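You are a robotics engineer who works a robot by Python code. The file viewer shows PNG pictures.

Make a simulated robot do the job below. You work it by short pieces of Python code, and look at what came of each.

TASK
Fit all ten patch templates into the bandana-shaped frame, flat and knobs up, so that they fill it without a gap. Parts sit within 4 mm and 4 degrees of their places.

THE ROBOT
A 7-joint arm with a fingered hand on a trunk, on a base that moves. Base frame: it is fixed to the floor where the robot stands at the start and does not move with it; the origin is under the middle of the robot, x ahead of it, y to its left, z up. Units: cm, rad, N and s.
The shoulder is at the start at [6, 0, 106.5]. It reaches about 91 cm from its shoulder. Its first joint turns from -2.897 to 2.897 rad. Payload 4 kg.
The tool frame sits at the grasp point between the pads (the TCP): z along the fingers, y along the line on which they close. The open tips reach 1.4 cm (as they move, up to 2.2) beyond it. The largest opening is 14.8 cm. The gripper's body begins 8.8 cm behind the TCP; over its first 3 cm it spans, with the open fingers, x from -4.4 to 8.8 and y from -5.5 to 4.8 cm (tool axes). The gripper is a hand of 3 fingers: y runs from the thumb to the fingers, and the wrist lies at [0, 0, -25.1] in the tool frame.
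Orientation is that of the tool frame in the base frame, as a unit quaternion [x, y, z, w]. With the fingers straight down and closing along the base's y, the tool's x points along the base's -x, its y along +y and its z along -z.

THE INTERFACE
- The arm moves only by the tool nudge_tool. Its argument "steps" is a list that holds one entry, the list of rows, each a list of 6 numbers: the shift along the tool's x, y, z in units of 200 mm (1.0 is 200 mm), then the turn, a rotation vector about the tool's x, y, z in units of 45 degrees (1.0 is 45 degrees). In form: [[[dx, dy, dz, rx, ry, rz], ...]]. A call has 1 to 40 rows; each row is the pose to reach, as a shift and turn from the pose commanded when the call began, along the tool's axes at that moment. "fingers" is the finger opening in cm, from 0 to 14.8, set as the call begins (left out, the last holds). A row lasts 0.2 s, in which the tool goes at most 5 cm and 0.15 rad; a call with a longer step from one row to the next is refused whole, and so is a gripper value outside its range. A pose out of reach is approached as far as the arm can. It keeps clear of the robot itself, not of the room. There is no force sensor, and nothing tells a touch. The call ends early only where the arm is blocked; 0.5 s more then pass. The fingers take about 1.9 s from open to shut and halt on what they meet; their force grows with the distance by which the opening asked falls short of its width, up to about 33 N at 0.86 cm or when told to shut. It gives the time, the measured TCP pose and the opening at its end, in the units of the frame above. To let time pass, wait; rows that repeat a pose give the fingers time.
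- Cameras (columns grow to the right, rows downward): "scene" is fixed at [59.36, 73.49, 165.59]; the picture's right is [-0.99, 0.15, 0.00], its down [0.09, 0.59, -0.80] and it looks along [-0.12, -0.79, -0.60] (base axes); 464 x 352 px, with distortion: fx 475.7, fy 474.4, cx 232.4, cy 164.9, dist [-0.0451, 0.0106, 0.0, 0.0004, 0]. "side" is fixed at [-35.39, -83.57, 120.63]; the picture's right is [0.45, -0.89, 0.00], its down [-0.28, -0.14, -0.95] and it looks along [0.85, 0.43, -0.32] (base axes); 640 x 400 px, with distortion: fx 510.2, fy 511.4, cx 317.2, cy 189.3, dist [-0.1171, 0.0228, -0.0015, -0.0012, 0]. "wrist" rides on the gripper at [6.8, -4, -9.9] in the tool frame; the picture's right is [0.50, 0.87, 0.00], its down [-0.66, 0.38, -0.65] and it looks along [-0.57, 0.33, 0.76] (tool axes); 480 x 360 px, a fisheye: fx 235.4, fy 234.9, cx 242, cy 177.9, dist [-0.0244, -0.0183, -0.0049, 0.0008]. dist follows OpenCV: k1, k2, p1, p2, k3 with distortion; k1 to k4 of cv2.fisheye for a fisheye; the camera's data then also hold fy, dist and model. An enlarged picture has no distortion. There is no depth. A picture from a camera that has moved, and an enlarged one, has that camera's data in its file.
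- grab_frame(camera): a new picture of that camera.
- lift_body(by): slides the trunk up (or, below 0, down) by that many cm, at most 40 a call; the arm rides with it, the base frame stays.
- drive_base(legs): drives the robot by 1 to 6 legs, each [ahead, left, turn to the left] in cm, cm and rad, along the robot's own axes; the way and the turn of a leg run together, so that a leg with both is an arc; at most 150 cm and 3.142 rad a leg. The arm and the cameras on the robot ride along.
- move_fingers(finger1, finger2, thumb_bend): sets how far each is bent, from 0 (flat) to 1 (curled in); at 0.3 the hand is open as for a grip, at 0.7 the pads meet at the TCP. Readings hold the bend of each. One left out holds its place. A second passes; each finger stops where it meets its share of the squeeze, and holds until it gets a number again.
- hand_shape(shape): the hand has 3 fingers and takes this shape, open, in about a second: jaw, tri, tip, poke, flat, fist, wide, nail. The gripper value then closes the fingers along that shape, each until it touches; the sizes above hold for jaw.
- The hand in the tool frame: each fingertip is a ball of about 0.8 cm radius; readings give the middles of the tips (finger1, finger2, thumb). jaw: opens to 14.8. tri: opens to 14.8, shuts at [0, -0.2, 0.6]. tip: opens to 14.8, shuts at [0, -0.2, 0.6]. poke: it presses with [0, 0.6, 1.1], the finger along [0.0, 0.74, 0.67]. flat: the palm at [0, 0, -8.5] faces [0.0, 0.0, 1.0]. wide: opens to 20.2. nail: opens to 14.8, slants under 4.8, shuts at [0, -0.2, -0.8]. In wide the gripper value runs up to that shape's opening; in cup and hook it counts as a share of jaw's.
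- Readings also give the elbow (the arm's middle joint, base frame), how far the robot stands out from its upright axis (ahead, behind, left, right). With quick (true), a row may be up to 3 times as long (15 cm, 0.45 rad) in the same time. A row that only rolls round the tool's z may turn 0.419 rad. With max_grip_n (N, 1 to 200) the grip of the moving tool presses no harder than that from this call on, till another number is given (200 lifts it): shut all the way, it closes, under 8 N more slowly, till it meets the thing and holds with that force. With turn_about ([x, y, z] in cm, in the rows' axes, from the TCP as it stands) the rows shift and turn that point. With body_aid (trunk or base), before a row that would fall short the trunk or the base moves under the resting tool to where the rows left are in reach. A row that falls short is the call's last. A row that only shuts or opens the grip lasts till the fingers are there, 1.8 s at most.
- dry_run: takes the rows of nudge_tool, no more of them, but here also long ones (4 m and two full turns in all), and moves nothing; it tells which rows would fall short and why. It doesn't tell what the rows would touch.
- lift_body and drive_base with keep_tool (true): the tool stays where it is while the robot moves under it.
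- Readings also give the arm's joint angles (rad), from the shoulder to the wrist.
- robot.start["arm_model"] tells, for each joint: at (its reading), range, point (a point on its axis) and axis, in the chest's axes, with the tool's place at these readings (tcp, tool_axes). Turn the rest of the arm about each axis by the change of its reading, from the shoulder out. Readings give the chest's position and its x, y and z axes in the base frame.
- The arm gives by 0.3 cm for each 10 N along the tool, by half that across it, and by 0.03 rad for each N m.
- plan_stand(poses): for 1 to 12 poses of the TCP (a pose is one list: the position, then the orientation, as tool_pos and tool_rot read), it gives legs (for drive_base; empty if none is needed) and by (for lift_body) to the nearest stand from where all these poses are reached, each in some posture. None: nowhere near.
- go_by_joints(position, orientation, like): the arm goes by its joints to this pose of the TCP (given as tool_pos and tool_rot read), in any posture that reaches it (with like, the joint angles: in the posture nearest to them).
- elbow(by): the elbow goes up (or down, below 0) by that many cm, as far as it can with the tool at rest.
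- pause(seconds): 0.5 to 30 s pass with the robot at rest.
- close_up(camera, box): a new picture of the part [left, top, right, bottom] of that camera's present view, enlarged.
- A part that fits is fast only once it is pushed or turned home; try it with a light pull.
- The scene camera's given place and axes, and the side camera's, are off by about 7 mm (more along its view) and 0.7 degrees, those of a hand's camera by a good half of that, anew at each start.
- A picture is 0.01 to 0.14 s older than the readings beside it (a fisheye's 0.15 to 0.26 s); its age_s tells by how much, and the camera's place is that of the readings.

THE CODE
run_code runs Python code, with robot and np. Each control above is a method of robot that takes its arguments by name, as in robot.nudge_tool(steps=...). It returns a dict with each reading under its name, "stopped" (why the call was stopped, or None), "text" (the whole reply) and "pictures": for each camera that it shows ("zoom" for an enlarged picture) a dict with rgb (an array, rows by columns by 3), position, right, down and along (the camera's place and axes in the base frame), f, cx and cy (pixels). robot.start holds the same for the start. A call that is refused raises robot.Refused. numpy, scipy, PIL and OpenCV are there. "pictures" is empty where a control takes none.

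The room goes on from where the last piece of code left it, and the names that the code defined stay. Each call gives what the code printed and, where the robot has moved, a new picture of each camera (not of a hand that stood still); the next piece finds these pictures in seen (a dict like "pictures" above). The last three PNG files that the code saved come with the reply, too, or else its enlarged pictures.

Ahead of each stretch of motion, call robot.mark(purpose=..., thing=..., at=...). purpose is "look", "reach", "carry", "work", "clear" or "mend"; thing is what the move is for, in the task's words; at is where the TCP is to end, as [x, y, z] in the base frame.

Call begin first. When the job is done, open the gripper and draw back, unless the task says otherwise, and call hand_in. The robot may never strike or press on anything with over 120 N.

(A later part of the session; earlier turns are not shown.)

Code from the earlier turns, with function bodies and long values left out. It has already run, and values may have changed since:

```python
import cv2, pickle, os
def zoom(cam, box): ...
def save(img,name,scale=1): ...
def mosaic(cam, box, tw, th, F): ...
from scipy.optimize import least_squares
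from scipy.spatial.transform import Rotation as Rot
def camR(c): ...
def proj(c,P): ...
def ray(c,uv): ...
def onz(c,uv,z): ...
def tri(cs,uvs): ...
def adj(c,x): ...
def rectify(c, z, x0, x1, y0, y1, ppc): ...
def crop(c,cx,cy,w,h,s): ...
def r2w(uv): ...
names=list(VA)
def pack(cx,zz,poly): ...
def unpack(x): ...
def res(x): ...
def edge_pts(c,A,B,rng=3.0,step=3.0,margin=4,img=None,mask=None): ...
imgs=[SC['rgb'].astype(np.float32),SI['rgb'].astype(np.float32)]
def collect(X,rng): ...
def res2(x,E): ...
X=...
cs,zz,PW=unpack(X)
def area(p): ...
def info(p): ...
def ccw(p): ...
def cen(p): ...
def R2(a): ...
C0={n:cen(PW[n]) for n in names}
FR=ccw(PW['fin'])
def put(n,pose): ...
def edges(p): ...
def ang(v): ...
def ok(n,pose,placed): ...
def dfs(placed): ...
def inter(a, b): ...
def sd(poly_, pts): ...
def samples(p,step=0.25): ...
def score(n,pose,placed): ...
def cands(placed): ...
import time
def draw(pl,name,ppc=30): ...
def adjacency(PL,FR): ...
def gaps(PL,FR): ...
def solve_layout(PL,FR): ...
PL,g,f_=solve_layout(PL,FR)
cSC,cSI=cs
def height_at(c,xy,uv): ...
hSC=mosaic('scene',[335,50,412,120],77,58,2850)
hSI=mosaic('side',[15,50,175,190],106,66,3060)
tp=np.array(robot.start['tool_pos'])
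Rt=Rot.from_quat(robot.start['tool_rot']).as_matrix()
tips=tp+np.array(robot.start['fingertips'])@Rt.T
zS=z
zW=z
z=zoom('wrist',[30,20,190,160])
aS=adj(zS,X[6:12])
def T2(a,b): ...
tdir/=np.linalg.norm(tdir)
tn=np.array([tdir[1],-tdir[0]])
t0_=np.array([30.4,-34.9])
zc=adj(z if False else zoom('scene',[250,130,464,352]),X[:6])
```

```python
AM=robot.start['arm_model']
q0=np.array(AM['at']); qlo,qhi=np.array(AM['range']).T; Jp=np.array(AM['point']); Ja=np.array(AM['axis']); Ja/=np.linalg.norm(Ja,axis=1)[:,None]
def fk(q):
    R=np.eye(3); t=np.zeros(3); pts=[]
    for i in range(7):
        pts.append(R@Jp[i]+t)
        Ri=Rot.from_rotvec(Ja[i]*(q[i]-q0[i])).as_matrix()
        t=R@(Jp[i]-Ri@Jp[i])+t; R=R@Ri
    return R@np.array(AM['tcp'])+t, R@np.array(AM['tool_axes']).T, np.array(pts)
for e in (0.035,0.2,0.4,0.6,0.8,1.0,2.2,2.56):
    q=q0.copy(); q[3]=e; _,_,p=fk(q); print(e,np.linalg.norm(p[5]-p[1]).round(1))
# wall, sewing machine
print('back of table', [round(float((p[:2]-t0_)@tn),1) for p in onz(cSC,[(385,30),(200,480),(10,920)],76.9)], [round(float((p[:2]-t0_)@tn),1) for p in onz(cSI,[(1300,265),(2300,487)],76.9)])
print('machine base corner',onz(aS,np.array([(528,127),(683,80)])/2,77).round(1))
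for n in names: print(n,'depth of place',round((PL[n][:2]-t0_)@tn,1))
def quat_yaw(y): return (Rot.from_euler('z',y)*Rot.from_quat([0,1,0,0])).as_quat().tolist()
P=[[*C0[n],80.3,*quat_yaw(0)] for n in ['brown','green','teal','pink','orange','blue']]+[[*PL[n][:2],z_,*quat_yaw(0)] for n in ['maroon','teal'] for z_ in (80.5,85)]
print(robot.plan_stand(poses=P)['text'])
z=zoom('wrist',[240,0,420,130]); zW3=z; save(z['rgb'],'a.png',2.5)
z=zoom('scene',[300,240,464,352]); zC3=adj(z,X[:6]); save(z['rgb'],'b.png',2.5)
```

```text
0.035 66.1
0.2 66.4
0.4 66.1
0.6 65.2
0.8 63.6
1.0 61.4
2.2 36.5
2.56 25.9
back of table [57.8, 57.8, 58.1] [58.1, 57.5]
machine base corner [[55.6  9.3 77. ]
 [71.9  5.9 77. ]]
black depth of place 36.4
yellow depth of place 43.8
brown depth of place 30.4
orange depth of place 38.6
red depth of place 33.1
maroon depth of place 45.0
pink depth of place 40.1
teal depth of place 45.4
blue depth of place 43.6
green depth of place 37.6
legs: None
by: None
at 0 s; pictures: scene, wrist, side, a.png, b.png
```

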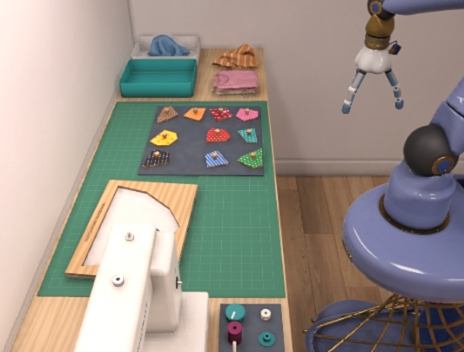

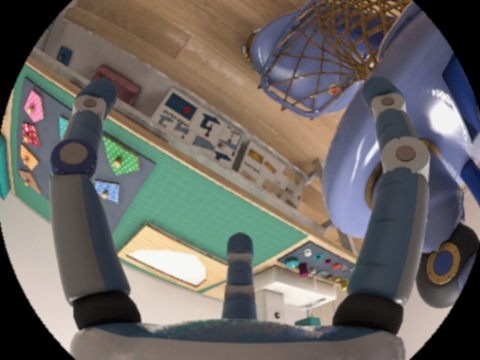

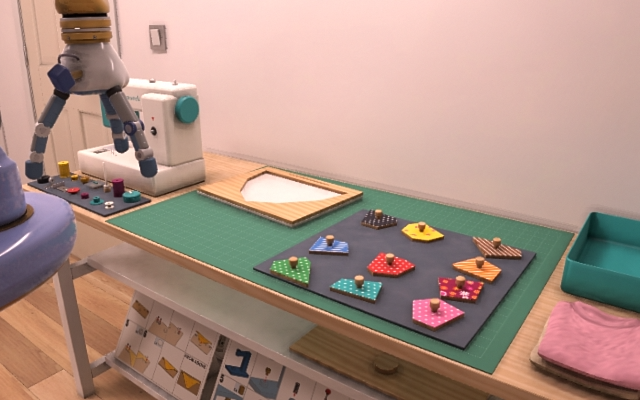

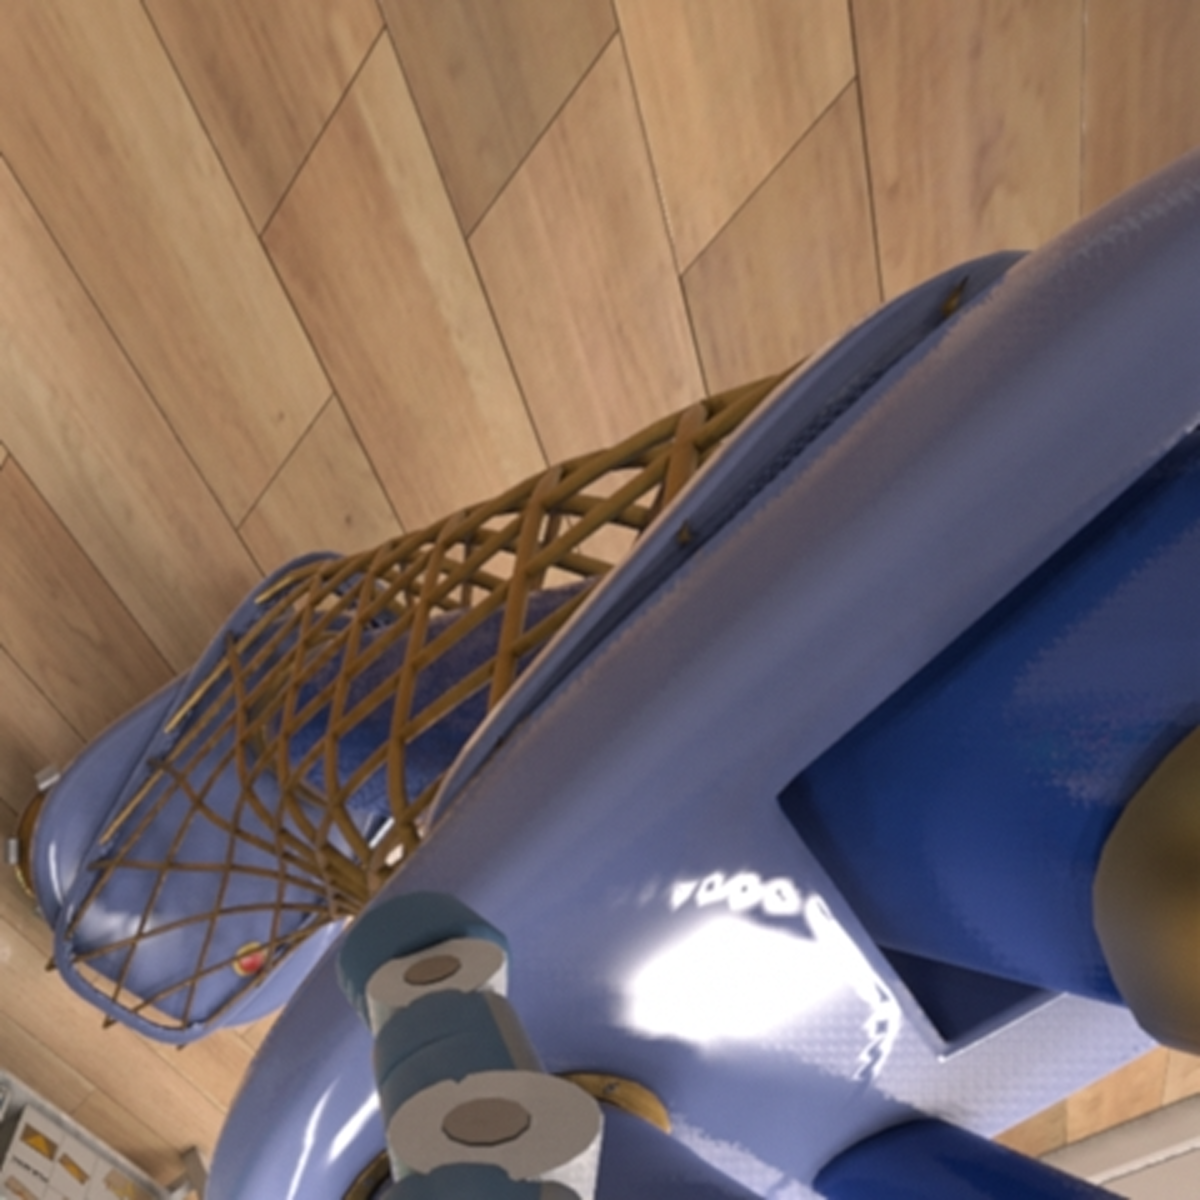

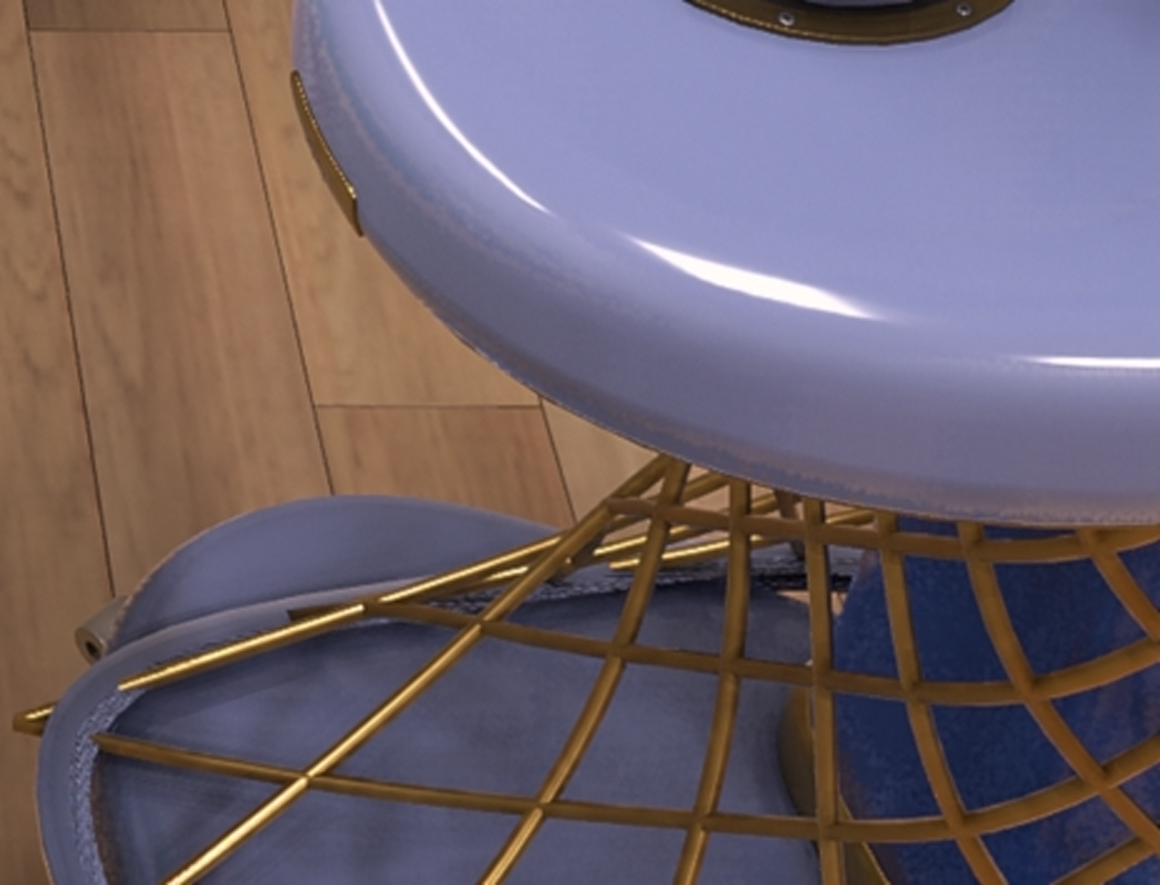

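```python
def Ryaw(y): return (Rot.from_euler('z',y)*Rot.from_quat([0,1,0,0])).as_matrix()
def rows_for(poses,cmd):
    p0,R0=cmd; rows=[]
    for p,R in poses:
        rows.append(np.r_[R0.T@(np.array(p)-p0)/20,Rot.from_matrix(R0.T@R).as_rotvec()/(np.pi/4)].tolist())
    return rows
cmd=(np.array(robot.start['tool_pos']),Ryaw(0))
r=robot.dry_run(steps=[rows_for([([30,-40,95],Ryaw(0)),([45,-30,85],Ryaw(0.5))],cmd)])
print(r['text']); print({k:v for k,v in r.items() if k not in('text','pictures')})
for grp in (['green','teal','pink','orange','blue','maroon','yellow','black'],['teal','pink','orange','blue','maroon','yellow','black'],['orange','maroon']):
    P=[[*C0[n],80.3,*quat_yaw(0)] for n in grp]+[[*PL[n][:2],z_,*quat_yaw(0)] for n in ['maroon','teal'] for z_ in (80.5,85)]
    print(robot.plan_stand(poses=P)['text'])
for n in names:
    s_=np.array([19,-20]); print(n,np.linalg.norm(C0[n]-s_).round(1),np.linalg.norm(PL[n][:2]-s_).round(1))
```

```text
every row is in reach
fingertips at the last pose, as now bent (base frame): [[36.9, -29.8, 84.4], [49.3, -23.0, 84.4], [49.0, -37.2, 84.4]]
{'stopped': None, 'every row is in reach': '', 'fingertips at the last pose, as now bent (base frame)': [[36.9, -29.8, 84.4], [49.3, -23.0, 84.4], [49.0, -37.2, 84.4]]}
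legs: [[15.0, -22.5, 0.0], [0.0, 0.0, 0.262]]
by: 0.0
legs: [[15.0, -22.5, 0.0]]
by: 0.0
legs: [[15.0, -22.5, 0.0]]
by: 0.0
black 54.1 50.4
yellow 58.3 57.7
brown 68.9 44.8
orange 61.9 55.4
red 45.9 48.8
maroon 56.3 62.1
pink 51.3 55.1
teal 39.3 60.6
blue 37.6 57.3
green 28.4 51.3
at 0 s; pictures: scene, wrist, side
```

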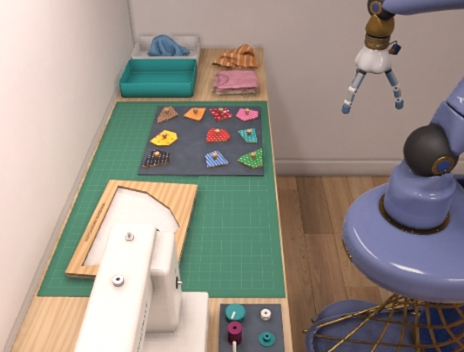

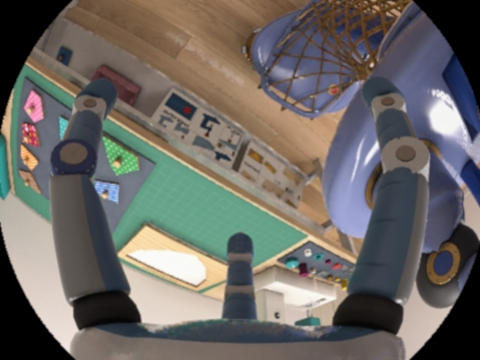

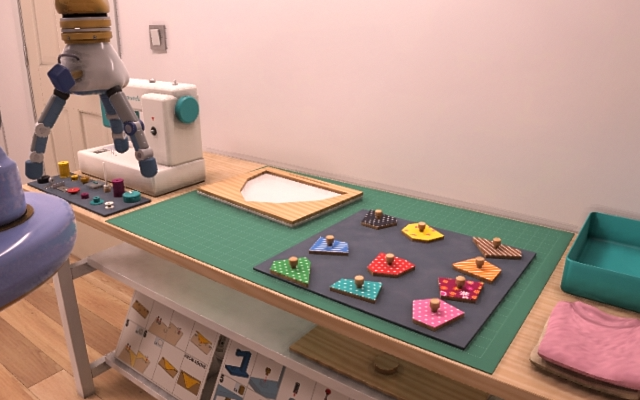

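```python
def knob_obs(c,xy,z0,img):
    out=[]
    d=xy-c['position'][:2]; d/=np.linalg.norm(d); n=np.array([-d[1],d[0]])
    for sgn in (-1,1):
        p=xy+sgn*0.8*n
        pts=edge_pts(c,np.r_[p,z0+1.05],np.r_[p,z0+1.7],rng=5,step=1.5,margin=0.5,img=img)
        out.append(pts)
    return out
KN={}
for n in names:
    ob=[(ci,s_,pts) for ci in (0,1) for s_,pts in zip((-1,1),knob_obs(cs[ci],C0[n],zz[0],imgs[ci]))]
    def rk(x):
        r=[]
        for ci,s_,pts in ob:
            if len(pts)==0: continue
            d=ray(cs[ci],pts)[:,:2]; d/=np.linalg.norm(d,axis=1)[:,None]; v=x[:2]-cs[ci]['position'][:2]
            r.append((d[:,0]*v[1]-d[:,1]*v[0])+s_*x[2])
        return np.concatenate(r)/0.02
    s_=least_squares(rk,np.r_[C0[n],0.8],loss='cauchy'); KN[n]=s_.x[:2]-C0[n]
    print(n,KN[n].round(3),s_.x[2].round(3),np.median(abs(s_.fun)).round(2))
def circ(xy,r,z): 
    a=np.linspace(0,2*np.pi,60); return np.c_[xy[0]+r*np.cos(a),xy[1]+r*np.sin(a),np.full(60,z)]
tiles=[]
for ci,n in ((1,'teal'),(1,'red'),(0,'green'),(0,'blue')):
    c=cs[ci]; u=proj(c,np.r_[C0[n],zz[0]+1])[0].astype(int); w=130 if ci else 78; s_=780//w
    im=crop(c,u[0],u[1],w,w,s_).copy()
    for r_,h in ((0.5,0),(0.8,1.0),(0.8,1.8),(0.6,2.0)):
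        q=(proj(c,circ(C0[n]+KN[n],r_,zz[0]+h))-(u-w//2)+.5)*s_-.5
        cv2.polylines(im,[(q*16).astype(np.int32)],False,(0,255,0),1,cv2.LINE_AA,4)
    tiles.append(im)
save(np.vstack([np.hstack(tiles[:2]),np.hstack(tiles[2:])]),'a.png')
```

```text
black [0.031 0.007] 0.799 0.44
yellow [0.    0.003] 0.789 0.18
brown [0.061 0.039] 0.795 0.33
orange [ 0.002 -0.012] 0.79 0.3
red [0.006 0.002] 0.791 0.21
maroon [-0.007  0.006] 0.786 0.12
pink [-0.002 -0.006] 0.79 0.16
teal [-0.026 -0.016] 0.788 0.35
blue [-0.008  0.001] 0.781 0.42
green [ 0.004 -0.026] 0.786 0.2
at 0 s; pictures: a.png
```

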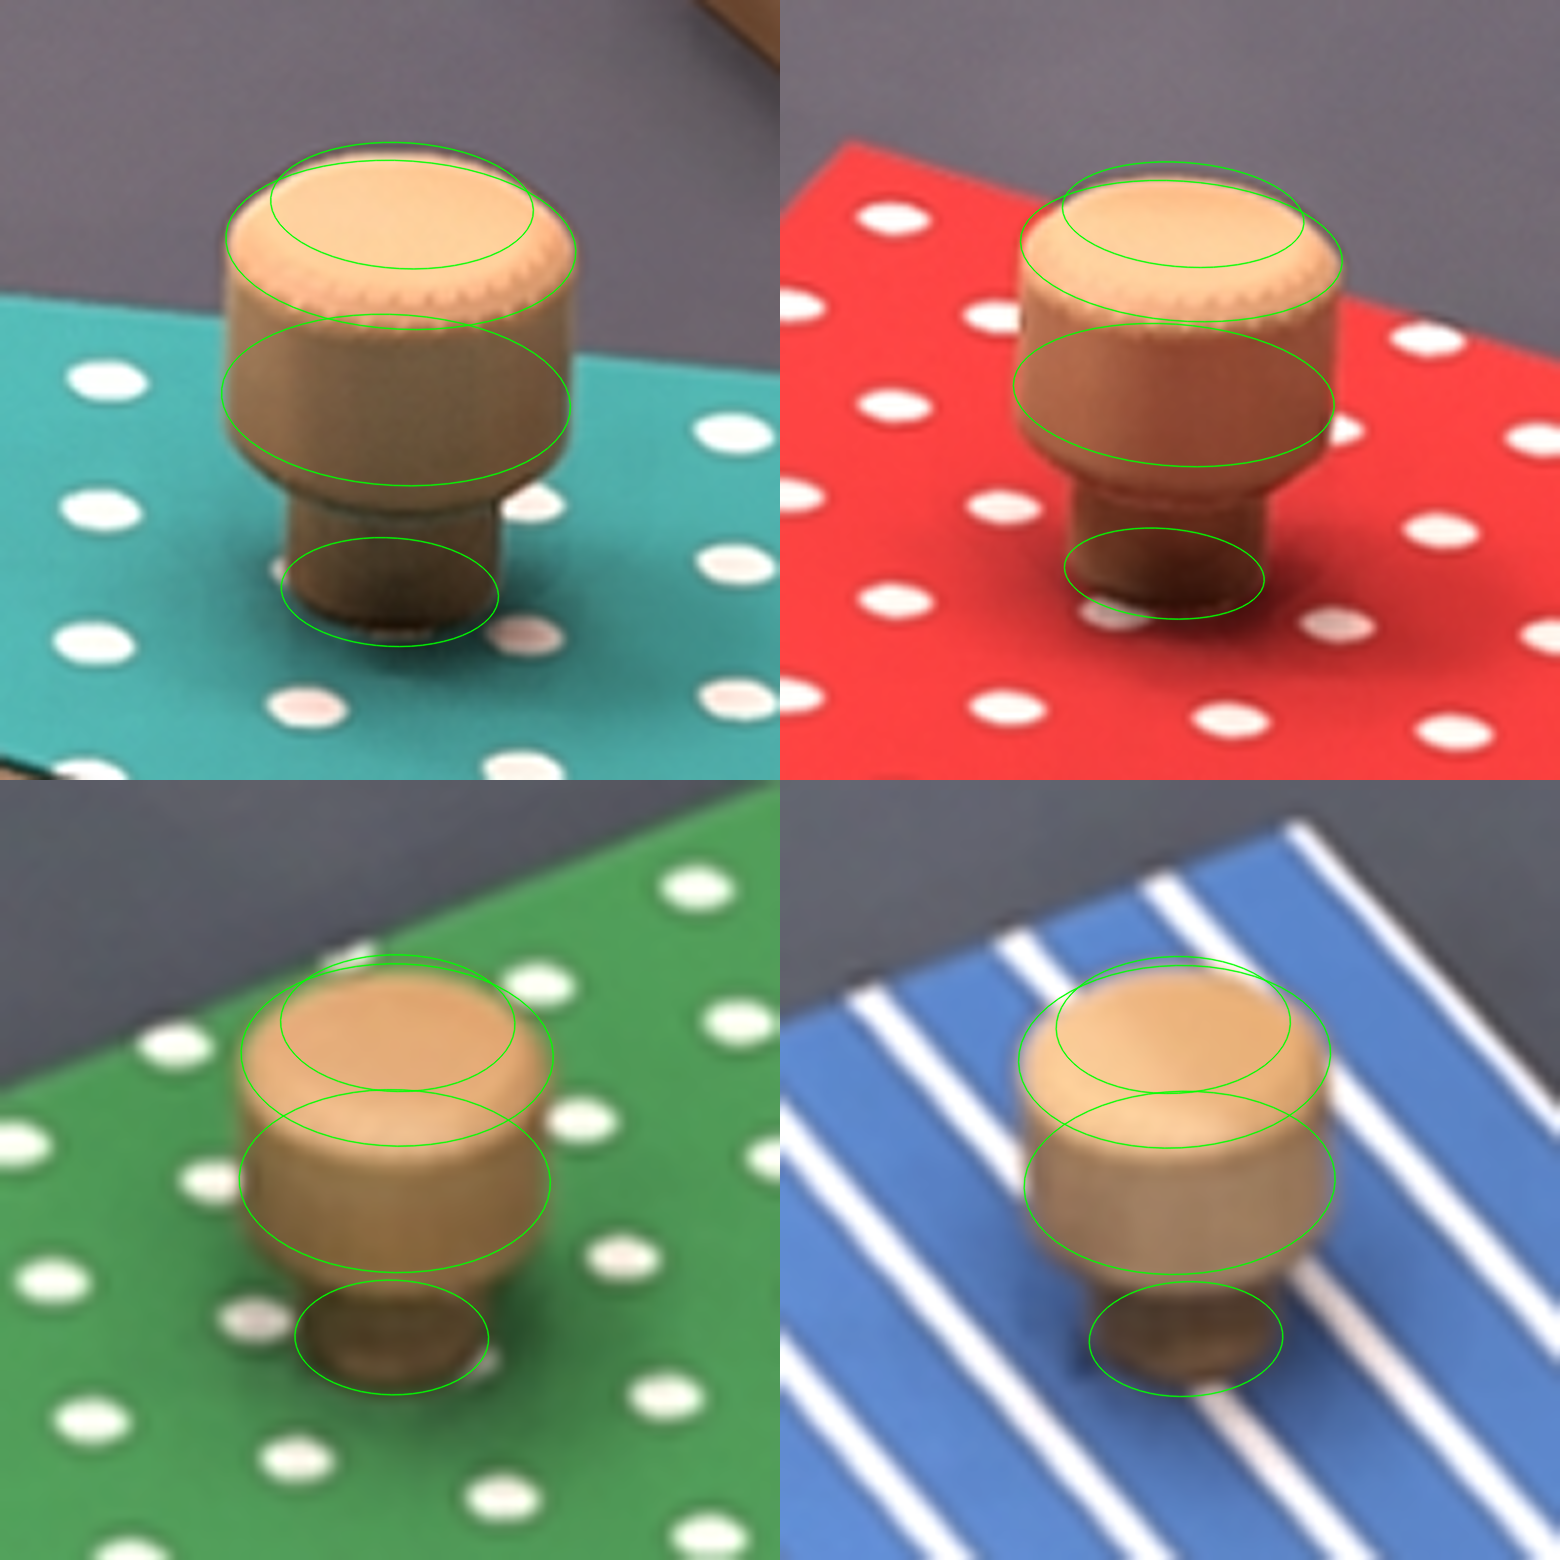

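```python
W0=[zoom('wrist',[10,80,130,215]),zoom('wrist',[110,200,230,300])]
S0={k:robot.start[k] for k in ('tool_pos','tool_rot','joint angles','fingertips')}
def show(r):
    print('\n'.join(l for l in r['text'].split('\n') if l.split(':')[0] not in ('shape','stands out','chest axes')))
    if r['stopped']: print('STOPPED',r['stopped'])
robot.mark(purpose='reach',thing='maroon floral patch template',at=[42.1,-71.4,80.0])
r=robot.lift_body(by=6); show(r)
r=robot.drive_base(legs=[[13,-20,0]]); show(r); print(r['chest axes'])
```

```text
t: 1.3
tool_pos: [7.99, -29.66, 109.09]
tool_rot: [0.0, 1.0, 0.0, 0.0]
width: 14.78
bend: [0.3, 0.3, 0.3]
fingertips: [[7.12, 4.09, 0.65], [-7.06, 4.11, 0.52], [0.05, -8.26, 0.6]]
joint angles: [0.003, -0.508, -1.176, 2.19, -0.501, 1.21, -2.508]
elbow: [-9.23, -3.42, 142.4]
trunk travel left (down, up): [-56.0, 3.0]
robot x, y, heading: [0.04, -0.06, -0.004]
chest position: [-0.13, -0.14, 112.55]
t: 3.1
tool_pos: [20.97, -49.57, 109.16]
tool_rot: [0.0, 1.0, 0.0, 0.0]
width: 14.78
bend: [0.3, 0.3, 0.3]
fingertips: [[7.12, 4.09, 0.65], [-7.06, 4.11, 0.52], [0.05, -8.26, 0.6]]
joint angles: [0.003, -0.508, -1.176, 2.189, -0.501, 1.21, -2.508]
elbow: [3.78, -23.15, 142.4]
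trunk travel left (down, up): [-56.0, 3.0]
robot x, y, heading: [13.3, -19.7, 0.002]
chest position: [13.09, -19.73, 112.51]
[[1.0, 0.0, 0.0003], [0.0, 1.0, -0.0006], [-0.0003, 0.0006, 1.0]]
at 3 s; pictures: scene, wrist, side, 077_zoom.png, 078_zoom.png
```

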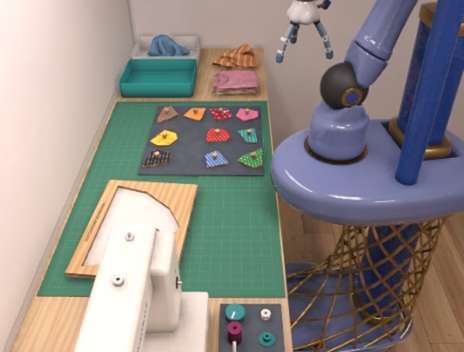

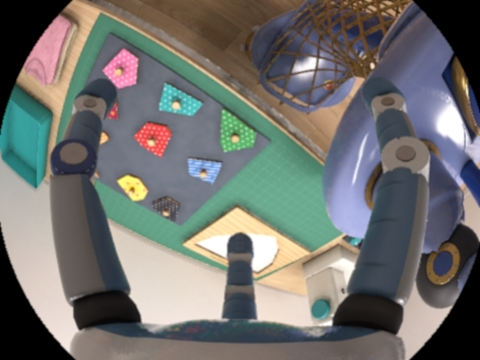

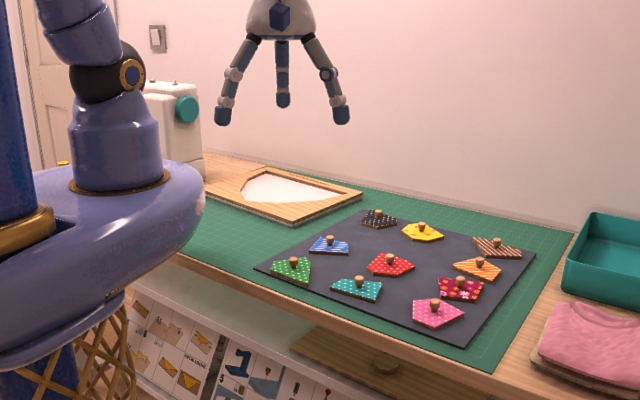

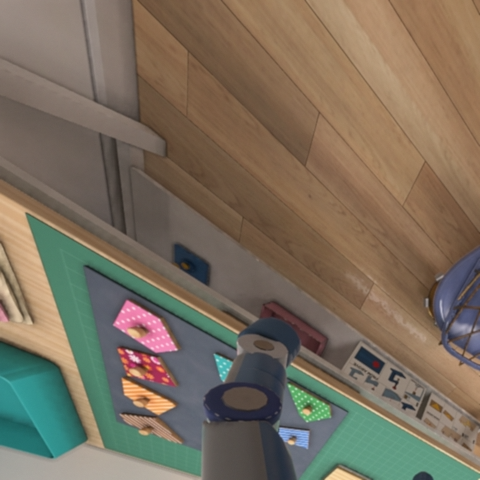

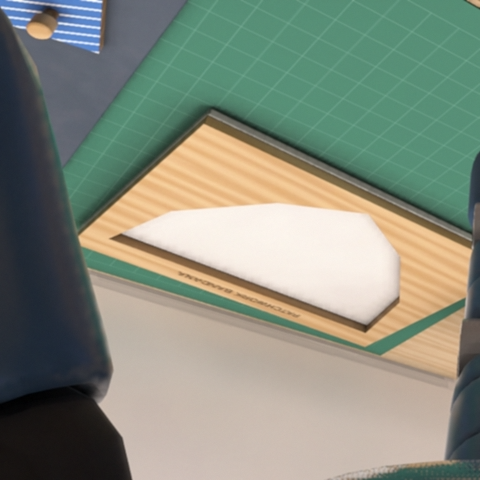

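```python
last=r
for b in ([200,140,280,220],[220,160,260,200],[100,80,180,160],[140,120,200,180],[150,60,210,120]):
    t0=time.time(); z=zoom('wrist',b); print(b,z['rgb'].shape,z['f'],z['cx'],z['cy'],round(time.time()-t0,2), z['position'],z['along'])
```

```text
[200, 140, 280, 220] (480, 480, 3) 1378.5 252.0 227.2 1.37 [ 14.24 -53.39 119.1 ] [ 0.5658  0.327  -0.757 ]
[220, 160, 260, 200] (480, 480, 3) 1790.6 255.7 223.5 1.09 [ 14.24 -53.39 119.1 ] [ 0.5658  0.327  -0.757 ]
[100, 80, 180, 160] (480, 480, 3) 973.4 743.0 534.9 1.09 [ 14.24 -53.39 119.1 ] [ 0.5658  0.327  -0.757 ]
[140, 120, 200, 180] (480, 480, 3) 1616.5 771.3 451.7 0.93 [ 14.24 -53.39 119.1 ] [ 0.5658  0.327  -0.757 ]
[150, 60, 210, 120] (480, 480, 3) 1414.5 665.2 839.0 0.97 [ 14.24 -53.39 119.1 ] [ 0.5658  0.327  -0.757 ]
at 3 s; pictures: 084_zoom.png, 085_zoom.png, 086_zoom.png
```

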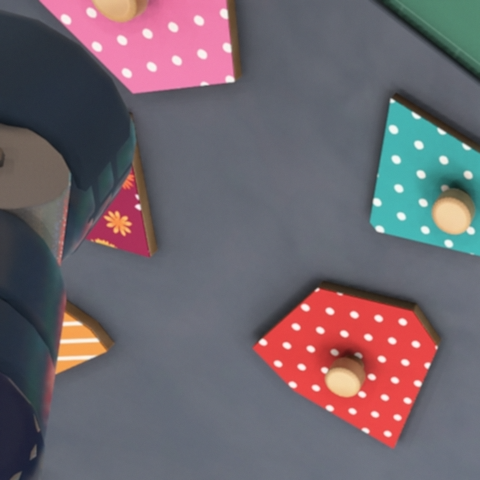

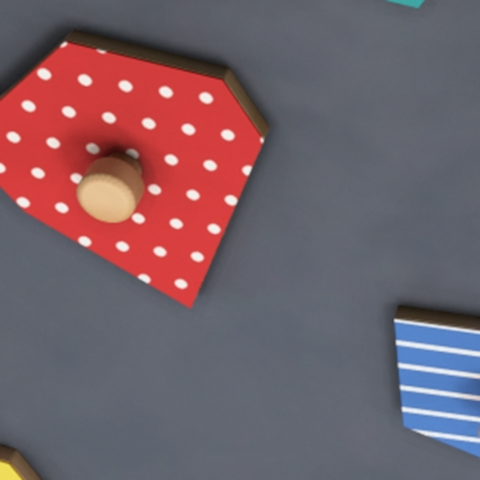

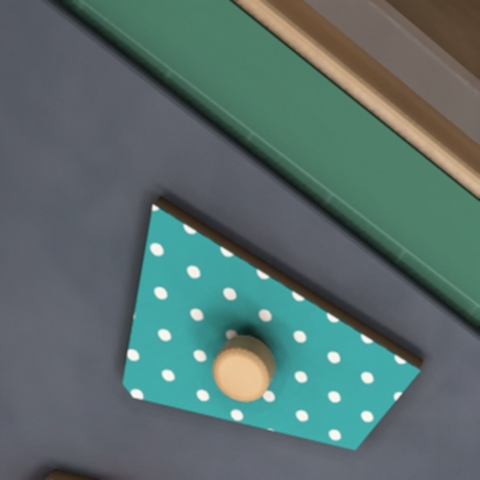

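```python
def wmosaic(box,F=1100,t=80,lim=1.25):
    x0,y0,x1,y1=box; tiles=[]
    nx=int(np.ceil((x1-x0-t)/(t*0.92)))+1; ny=int(np.ceil((y1-y0-t)/(t*0.92)))+1
    for yy in np.linspace(y0,max(y0,y1-t),max(ny,1)):
        for xx in np.linspace(x0,max(x0,x1-t),max(nx,1)):
            tiles.append(zoom('wrist',[xx,yy,xx+t,yy+t]))
    lo=np.maximum([min(-t['cx']/t['f'] for t in tiles),min(-t['cy']/t['f'] for t in tiles)],-lim)
    hi=np.minimum([max((t['rgb'].shape[1]-1-t['cx'])/t['f'] for t in tiles),max((t['rgb'].shape[0]-1-t['cy'])/t['f'] for t in tiles)],lim)
    W,H=((hi-lo)*F).astype(int); cx,cy=-lo*F
    acc=np.zeros((H,W,3),np.float32); wt=np.zeros((H,W),np.float32)
    for t in tiles:
        s=F/t['f']; M=np.array([[s,0,cx-s*t['cx']],[0,s,cy-s*t['cy']]])
        h,w=t['rgb'].shape[:2]
        m=np.minimum.outer(np.minimum(np.arange(h),np.arange(h)[::-1]),np.minimum(np.arange(w),np.arange(w)[::-1])).astype(np.float32)
        m=np.clip(m-1,0,25)*(t['f']/1000)**4
        a=cv2.warpAffine(t['rgb'].astype(np.float32),M,(W,H),flags=cv2.INTER_CUBIC,borderMode=cv2.BORDER_REPLICATE)
        b=cv2.warpAffine(m.astype(np.float32),M,(W,H)); acc+=a*b[...,None]; wt+=b
    out={k:tiles[0][k] for k in ['position','right','down','along']}
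    out.update(rgb=np.clip(acc/np.maximum(wt,1e-9)[...,None],0,255).astype(np.uint8),f=F,cx=cx,cy=cy,valid=wt>0)
    return out
ZP,ZF=zz; TH=0.73; ZFLOOR=77.75
def P3(p,z): return np.c_[p,np.full(len(p),z)]
state={n:(np.r_[C0[n],0.],ZP) for n in names}   # pose and height of the top
FO_=ccw(PW['fout'])
def model(skip=()):
    m={n:P3(put(n,state[n][0]),state[n][1]) for n in names if n not in skip}
    m['fin']=P3(FR,ZF); m['fout']=P3(FO_,ZF); return m
def overlay(c,polys,name,scale=1,col=(0,255,0),box=None):
    im=c['rgb'].copy()
    if scale!=1: im=cv2.resize(im,None,fx=scale,fy=scale,interpolation=cv2.INTER_CUBIC if scale>1 else cv2.INTER_AREA)
    for P in polys:
        if ((P-c['position'])@camR(c)[2]).min()<1: continue
        q=(proj(c,P)+.5)*scale-.5
        cv2.polylines(im,[np.clip(q*16,-1e7,1e7).astype(np.int32)],True,col,1,cv2.LINE_AA,4)
    if box is not None: im=im[int(box[1]*scale):int(box[3]*scale),int(box[0]*scale):int(box[2]*scale)]
    if name: save(im,name)
    return im
V1=wmosaic([95,45,320,300]); V1['read']=last
print(V1['rgb'].shape)
_=overlay(V1,model().values(),'a.png')
```

```text
(1679, 1423, 3)
at 3 s; pictures: a.png
```

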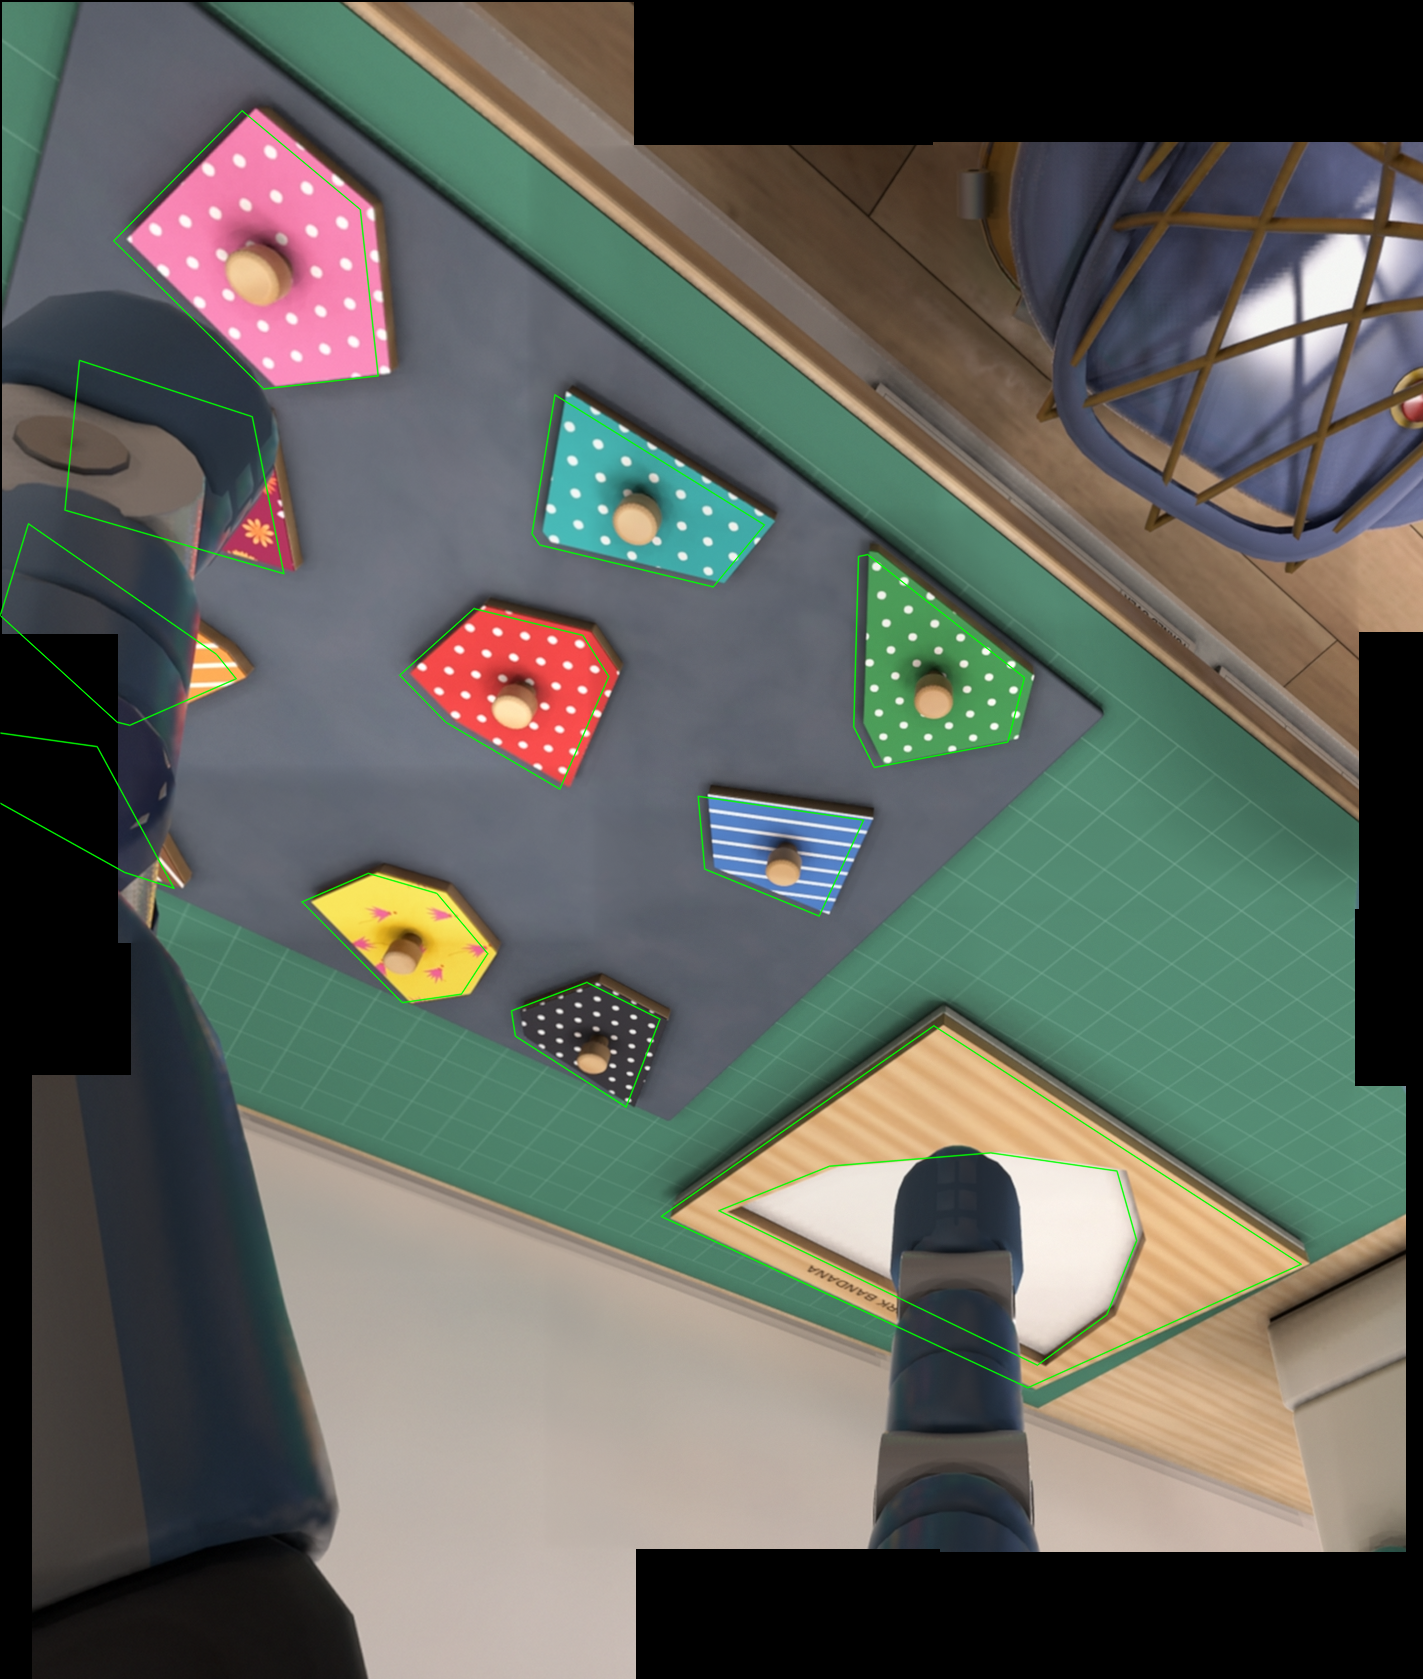

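```python
def fimg(c):
    if 'fimg' not in c: c['fimg']=c['rgb'].astype(np.float32)
    return c['fimg']
def seg_pts(c,A,B,rng,step=4,margin=5,mask=None):
    # clip to the part in front of the camera and inside the picture
    R=camR(c); ts=np.linspace(0,1,200); P=A+ts[:,None]*(B-A); good=((P-c['position'])@R[2])>2
    uv=proj(c,P); H,W=c['rgb'].shape[:2]
    good&=(uv[:,0]>rng+6)&(uv[:,0]<W-rng-7)&(uv[:,1]>rng+6)&(uv[:,1]<H-rng-7)
    if good.sum()<3: return np.zeros((0,2))
    i=np.where(good)[0]
    pts=edge_pts(c,P[i[0]],P[i[-1]],rng,step,margin,img=fimg(c))
    if len(pts):
        ok_=np.ones(len(pts),bool); iy,ix=pts[:,1].round().astype(int).clip(0,H-1),pts[:,0].round().astype(int).clip(0,W-1)
        if 'valid' in c:
            if 'valid2' not in c: c['valid2']=cv2.erode(c['valid'].astype(np.uint8),np.ones((17,17),np.uint8))>0
            ok_&=c['valid2'][iy,ix]
        if 'mask' in c: ok_&=~c['mask'][iy,ix]
        if mask is not None: ok_&=~mask[iy,ix]
        pts=pts[ok_]
    return pts
def line_res(c,A,B,pts):
    # pixel distance of pts from the picture of the line AB
    R=camR(c); n=R@np.cross(A-c['position'],B-c['position']); n=n/np.hypot(n[0],n[1])
    return (pts[:,0]-c['cx'])*n[0]+(pts[:,1]-c['cy'])*n[1]+c['f']*n[2]
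def segs(polys): return [(P[i],P[(i+1)%len(P)]) for P in polys for i in range(len(P))]
def gradmap(c):
    if 'grad' not in c:
        g=cv2.GaussianBlur(fimg(c),(0,0),1.5); c['grad']=(cv2.Sobel(g,cv2.CV_32F,1,0)/8,cv2.Sobel(g,cv2.CV_32F,0,1)/8)
    return c['grad']
def edge_score(c,S,shift=(0,0)):
    gx,gy=gradmap(c); H,W=gx.shape[:2]; U=[];N=[]
    for A,B in S:
        n_=max(2,int(np.linalg.norm(B-A)/0.2)); P=A+((np.arange(n_)+.5)/n_)[:,None]*(B-A)
        P=P[((P-c['position'])@camR(c)[2])>2]
        if len(P)<2: continue
        uv=proj(c,P); t=uv[-1]-uv[0]; t/=np.linalg.norm(t); U.append(uv); N.append(np.tile([-t[1],t[0]],(len(uv),1)))
    U=np.concatenate(U);N=np.concatenate(N); out=[]
    for s_ in np.atleast_2d(shift):
        u=(U+s_).round().astype(int); k=(u[:,0]>=0)&(u[:,0]<W)&(u[:,1]>=0)&(u[:,1]<H); u=u[k]
        g=np.linalg.norm(gx[u[:,1],u[:,0]]*N[k,:1]+gy[u[:,1],u[:,0]]*N[k,1:],axis=1)
        if 'mask' in c: g=g*~c['mask'][u[:,1],u[:,0]]
        out.append(np.minimum(g,30).sum())
    return np.array(out)
def fit_cam(c,S,rngs=(8,4,2.5,2),coarse=0,prior=(1,.02),verbose=True):
    fimg(c); x=np.zeros(6)
    if coarse:
        gradmap(c); sh=np.array([(a,b) for a in range(-coarse,coarse+1,2) for b in range(-coarse,coarse+1,2)])
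        s_=sh[edge_score(c,S,sh).argmax()]; R=camR(c)
        x[3:]=(R[0]*s_[1]-R[1]*s_[0])/c['f']
        if verbose: print('shift',s_)
    sg=np.r_[[prior[0]]*3,[prior[1]]*3]
    for rng in rngs:
        cc=adj(c,x); E=[(A,B,seg_pts(cc,A,B,rng)) for A,B in S]; E=[e for e in E if len(e[2])]
        sc_=max(0.6,rng/4)
        f=lambda x:(lambda cc:np.concatenate([x/sg]+[line_res(cc,*e)/sc_ for e in E]))(adj(c,x))
        s_=least_squares(f,x,loss='cauchy',x_scale=sg); x=s_.x
    if verbose: print('cam corr',x[:3].round(3),np.degrees(x[3:]).round(3),'n',len(s_.fun)-6,'med px',(np.median(abs(s_.fun[6:]))*sc_).round(2))
    return adj(c,x),x
m=model()
V1c,x=fit_cam(V1,segs([m[k] for k in ('pink','teal','red','green','blue','yellow','fin','fout')]),coarse=20)
_=overlay(V1c,model().values(),'a.png')
```

```text
shift [10  0]
cam corr [ 0.51  -0.209  0.217] [-0.04   0.307 -0.201] n 1324 med px 0.19
at 3 s; pictures: a.png
```

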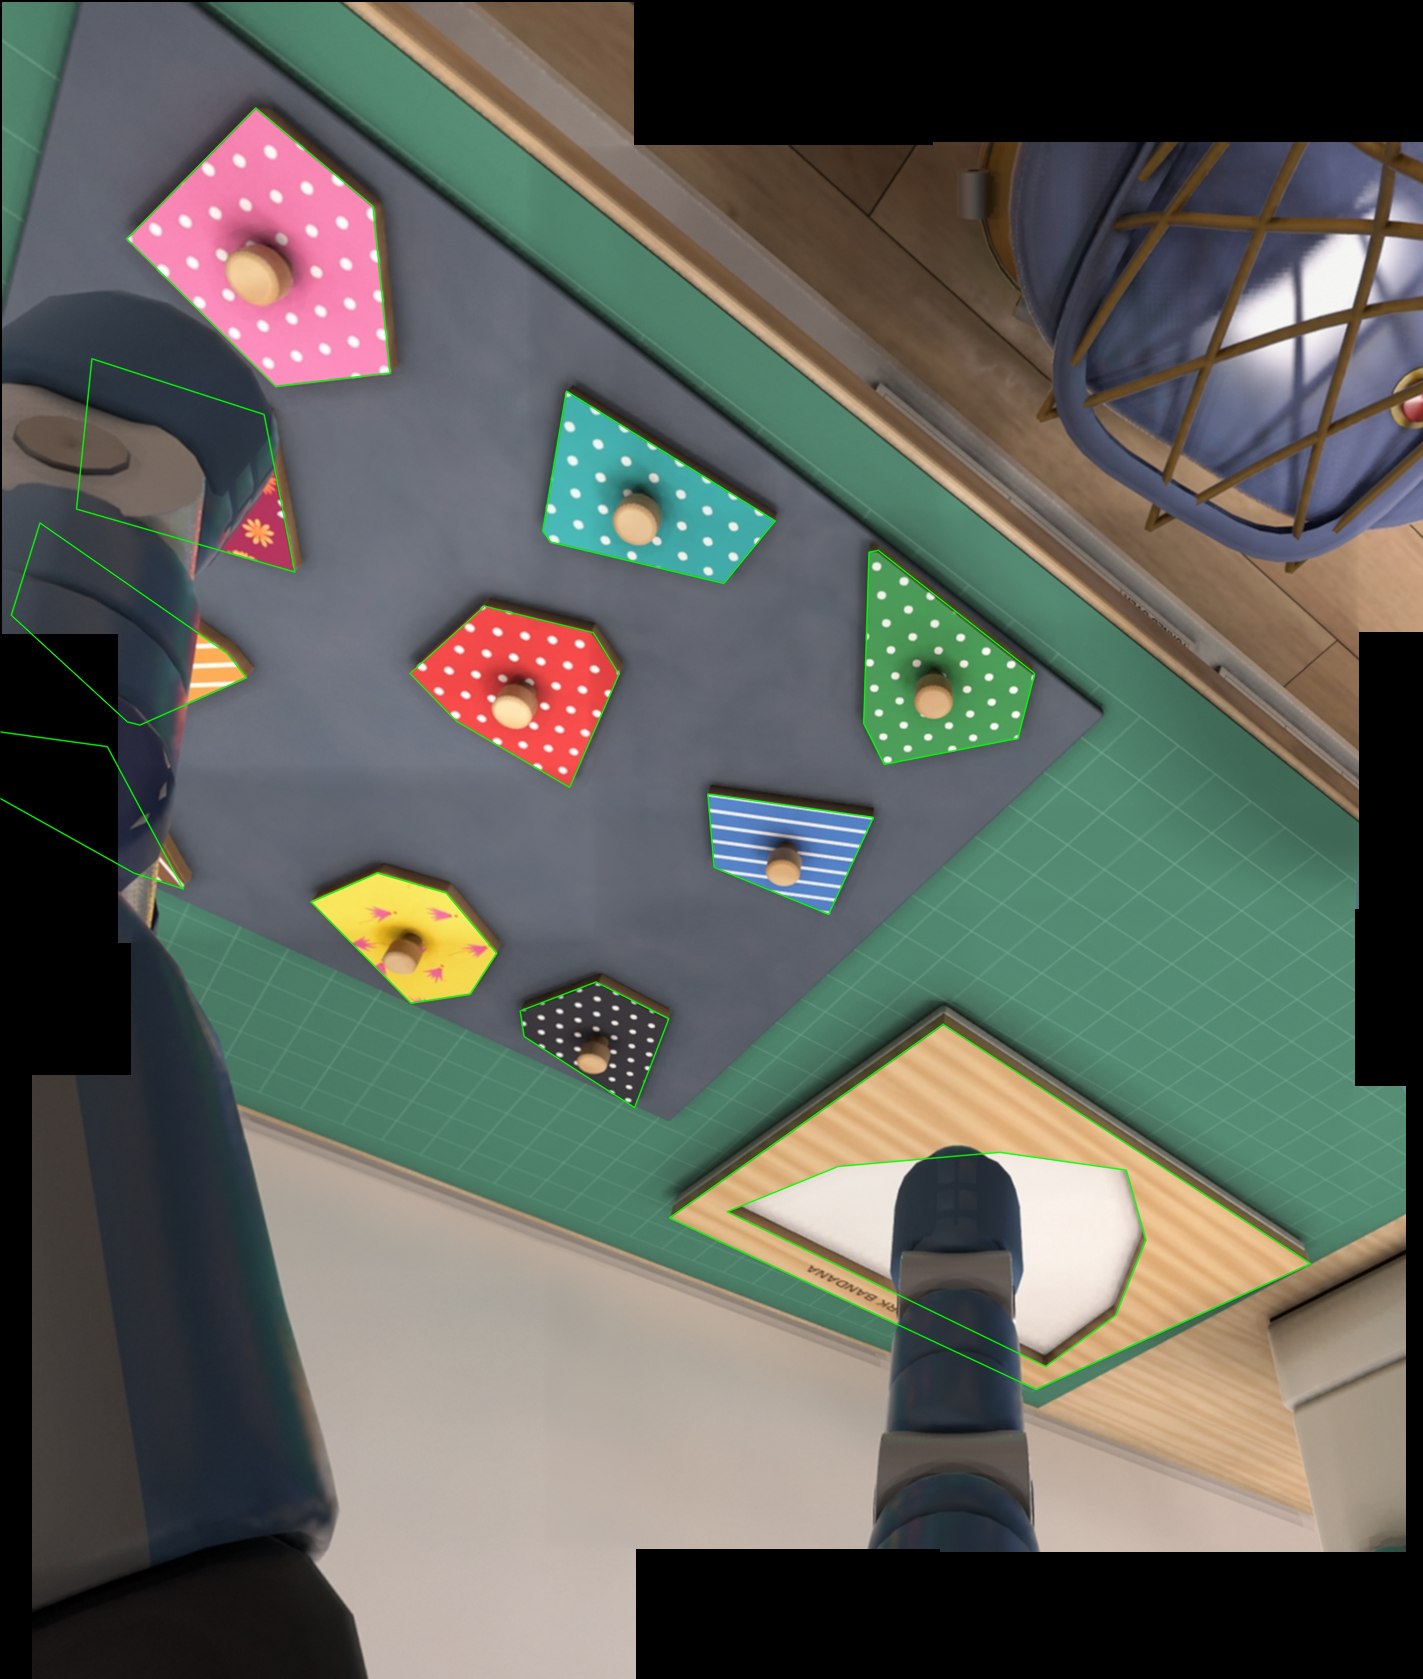

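```python
CH=np.array([13.03,-19.9,112.5])
def ik(p,R,qi,w=None):
    w=np.array([1,1,1,1,1,1,0.3]) if w is None else w
    def f(q):
        a,b,_=fk(q); return np.r_[(a+CH-p),Rot.from_matrix(b@R.T).as_rotvec()*30,0.05*w*(q-qi)]
    s_=least_squares(f,np.clip(qi,qlo+1e-3,qhi-1e-3),bounds=(qlo,qhi)); return s_.x,np.linalg.norm(s_.fun[:6])
for n in names:
    o=[]
    for xy in (C0[n],PL[n][:2]):
        b=ang(xy-[19,-20]); q,e=ik(np.r_[xy,80],Ryaw(0),np.array([-b,.9,0,1.2,0,1.0,-1.5+b]),np.array([1,0,10,0,1,0,0])); o.append((q.round(2).tolist(),round(e,2)))
    print(n,round((np.degrees(PL[n][2])+180)%360-180),*o)
# follow the straight way from here with least joint motion
q=np.array(last['joint angles']); p0=np.array(last['tool_pos'])
for a,b in ((p0,np.r_[C0['maroon'],85]),(np.r_[C0['maroon'],85],np.r_[PL['maroon'][:2],85])):
    for s_ in np.linspace(0,1,11)[1:]: q,e=ik(a+s_*(b-a),Ryaw(0),q)
    print(q.round(2),e)
```

```text
black 175 ([0.55, 1.01, -0.0, 1.43, -0.0, 0.7, -2.12], np.float64(0.0)) ([0.04, 0.93, -0.0, 1.62, -0.0, 0.6, -1.61], np.float64(0.0))
yellow 26 ([0.73, 1.12, -0.0, 1.19, -0.0, 0.84, -2.3], np.float64(0.0)) ([0.07, 1.1, -0.0, 1.23, -0.0, 0.82, -1.64], np.float64(0.0))
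brown -145 ([0.92, 1.57, -0.0, 0.22, 0.0, 1.3, -2.49], np.float64(2.25)) ([-0.02, 0.83, -0.0, 1.86, -0.0, 0.45, -1.55], np.float64(0.0))
orange -47 ([1.03, 1.24, -0.0, 0.92, -0.0, 0.98, -2.6], np.float64(0.0)) ([-0.18, 1.04, -0.0, 1.36, -0.0, 0.74, -1.39], np.float64(0.0))
red 146 ([0.97, 0.85, -0.0, 1.81, 0.0, 0.48, -2.54], np.float64(0.0)) ([-0.13, 0.9, -0.0, 1.69, -0.0, 0.55, -1.44], np.float64(0.0))
maroon 78 ([1.15, 1.06, -0.0, 1.31, 0.0, 0.77, -2.72], np.float64(0.0)) ([-0.17, 1.25, -0.0, 0.91, -0.0, 0.99, -1.4], np.float64(0.0))
pink 124 ([1.29, 0.95, -0.0, 1.57, 0.0, 0.62, -2.86], np.float64(0.0)) ([-0.06, 1.03, -0.0, 1.38, -0.0, 0.73, -1.51], np.float64(0.0))
teal 170 ([1.16, 0.75, -0.0, 2.07, 0.0, 0.32, -2.73], np.float64(0.0)) ([-0.07, 1.19, -0.0, 1.03, -0.0, 0.92, -1.51], np.float64(0.0))
blue 146 ([0.71, 0.73, -0.0, 2.13, 0.0, 0.28, -2.29], np.float64(0.0)) ([0.2, 1.09, -0.0, 1.25, -0.0, 0.8, -1.77], np.float64(0.0))
green -77 ([0.94, 0.65, 0.0, 2.44, 0.0, 0.05, -2.51], np.float64(0.0)) ([0.16, 0.95, -0.0, 1.57, -0.0, 0.62, -1.73], np.float64(0.0))
[-1.47 -1.21 -2.18  1.33 -1.02  1.12 -2.15] 4.3365309778223597e-05
[-2.86 -1.47 -1.87  0.96 -1.31  1.39 -0.93] 0.19453081427718666
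at 3 s; pictures: none, as the robot has not moved
```

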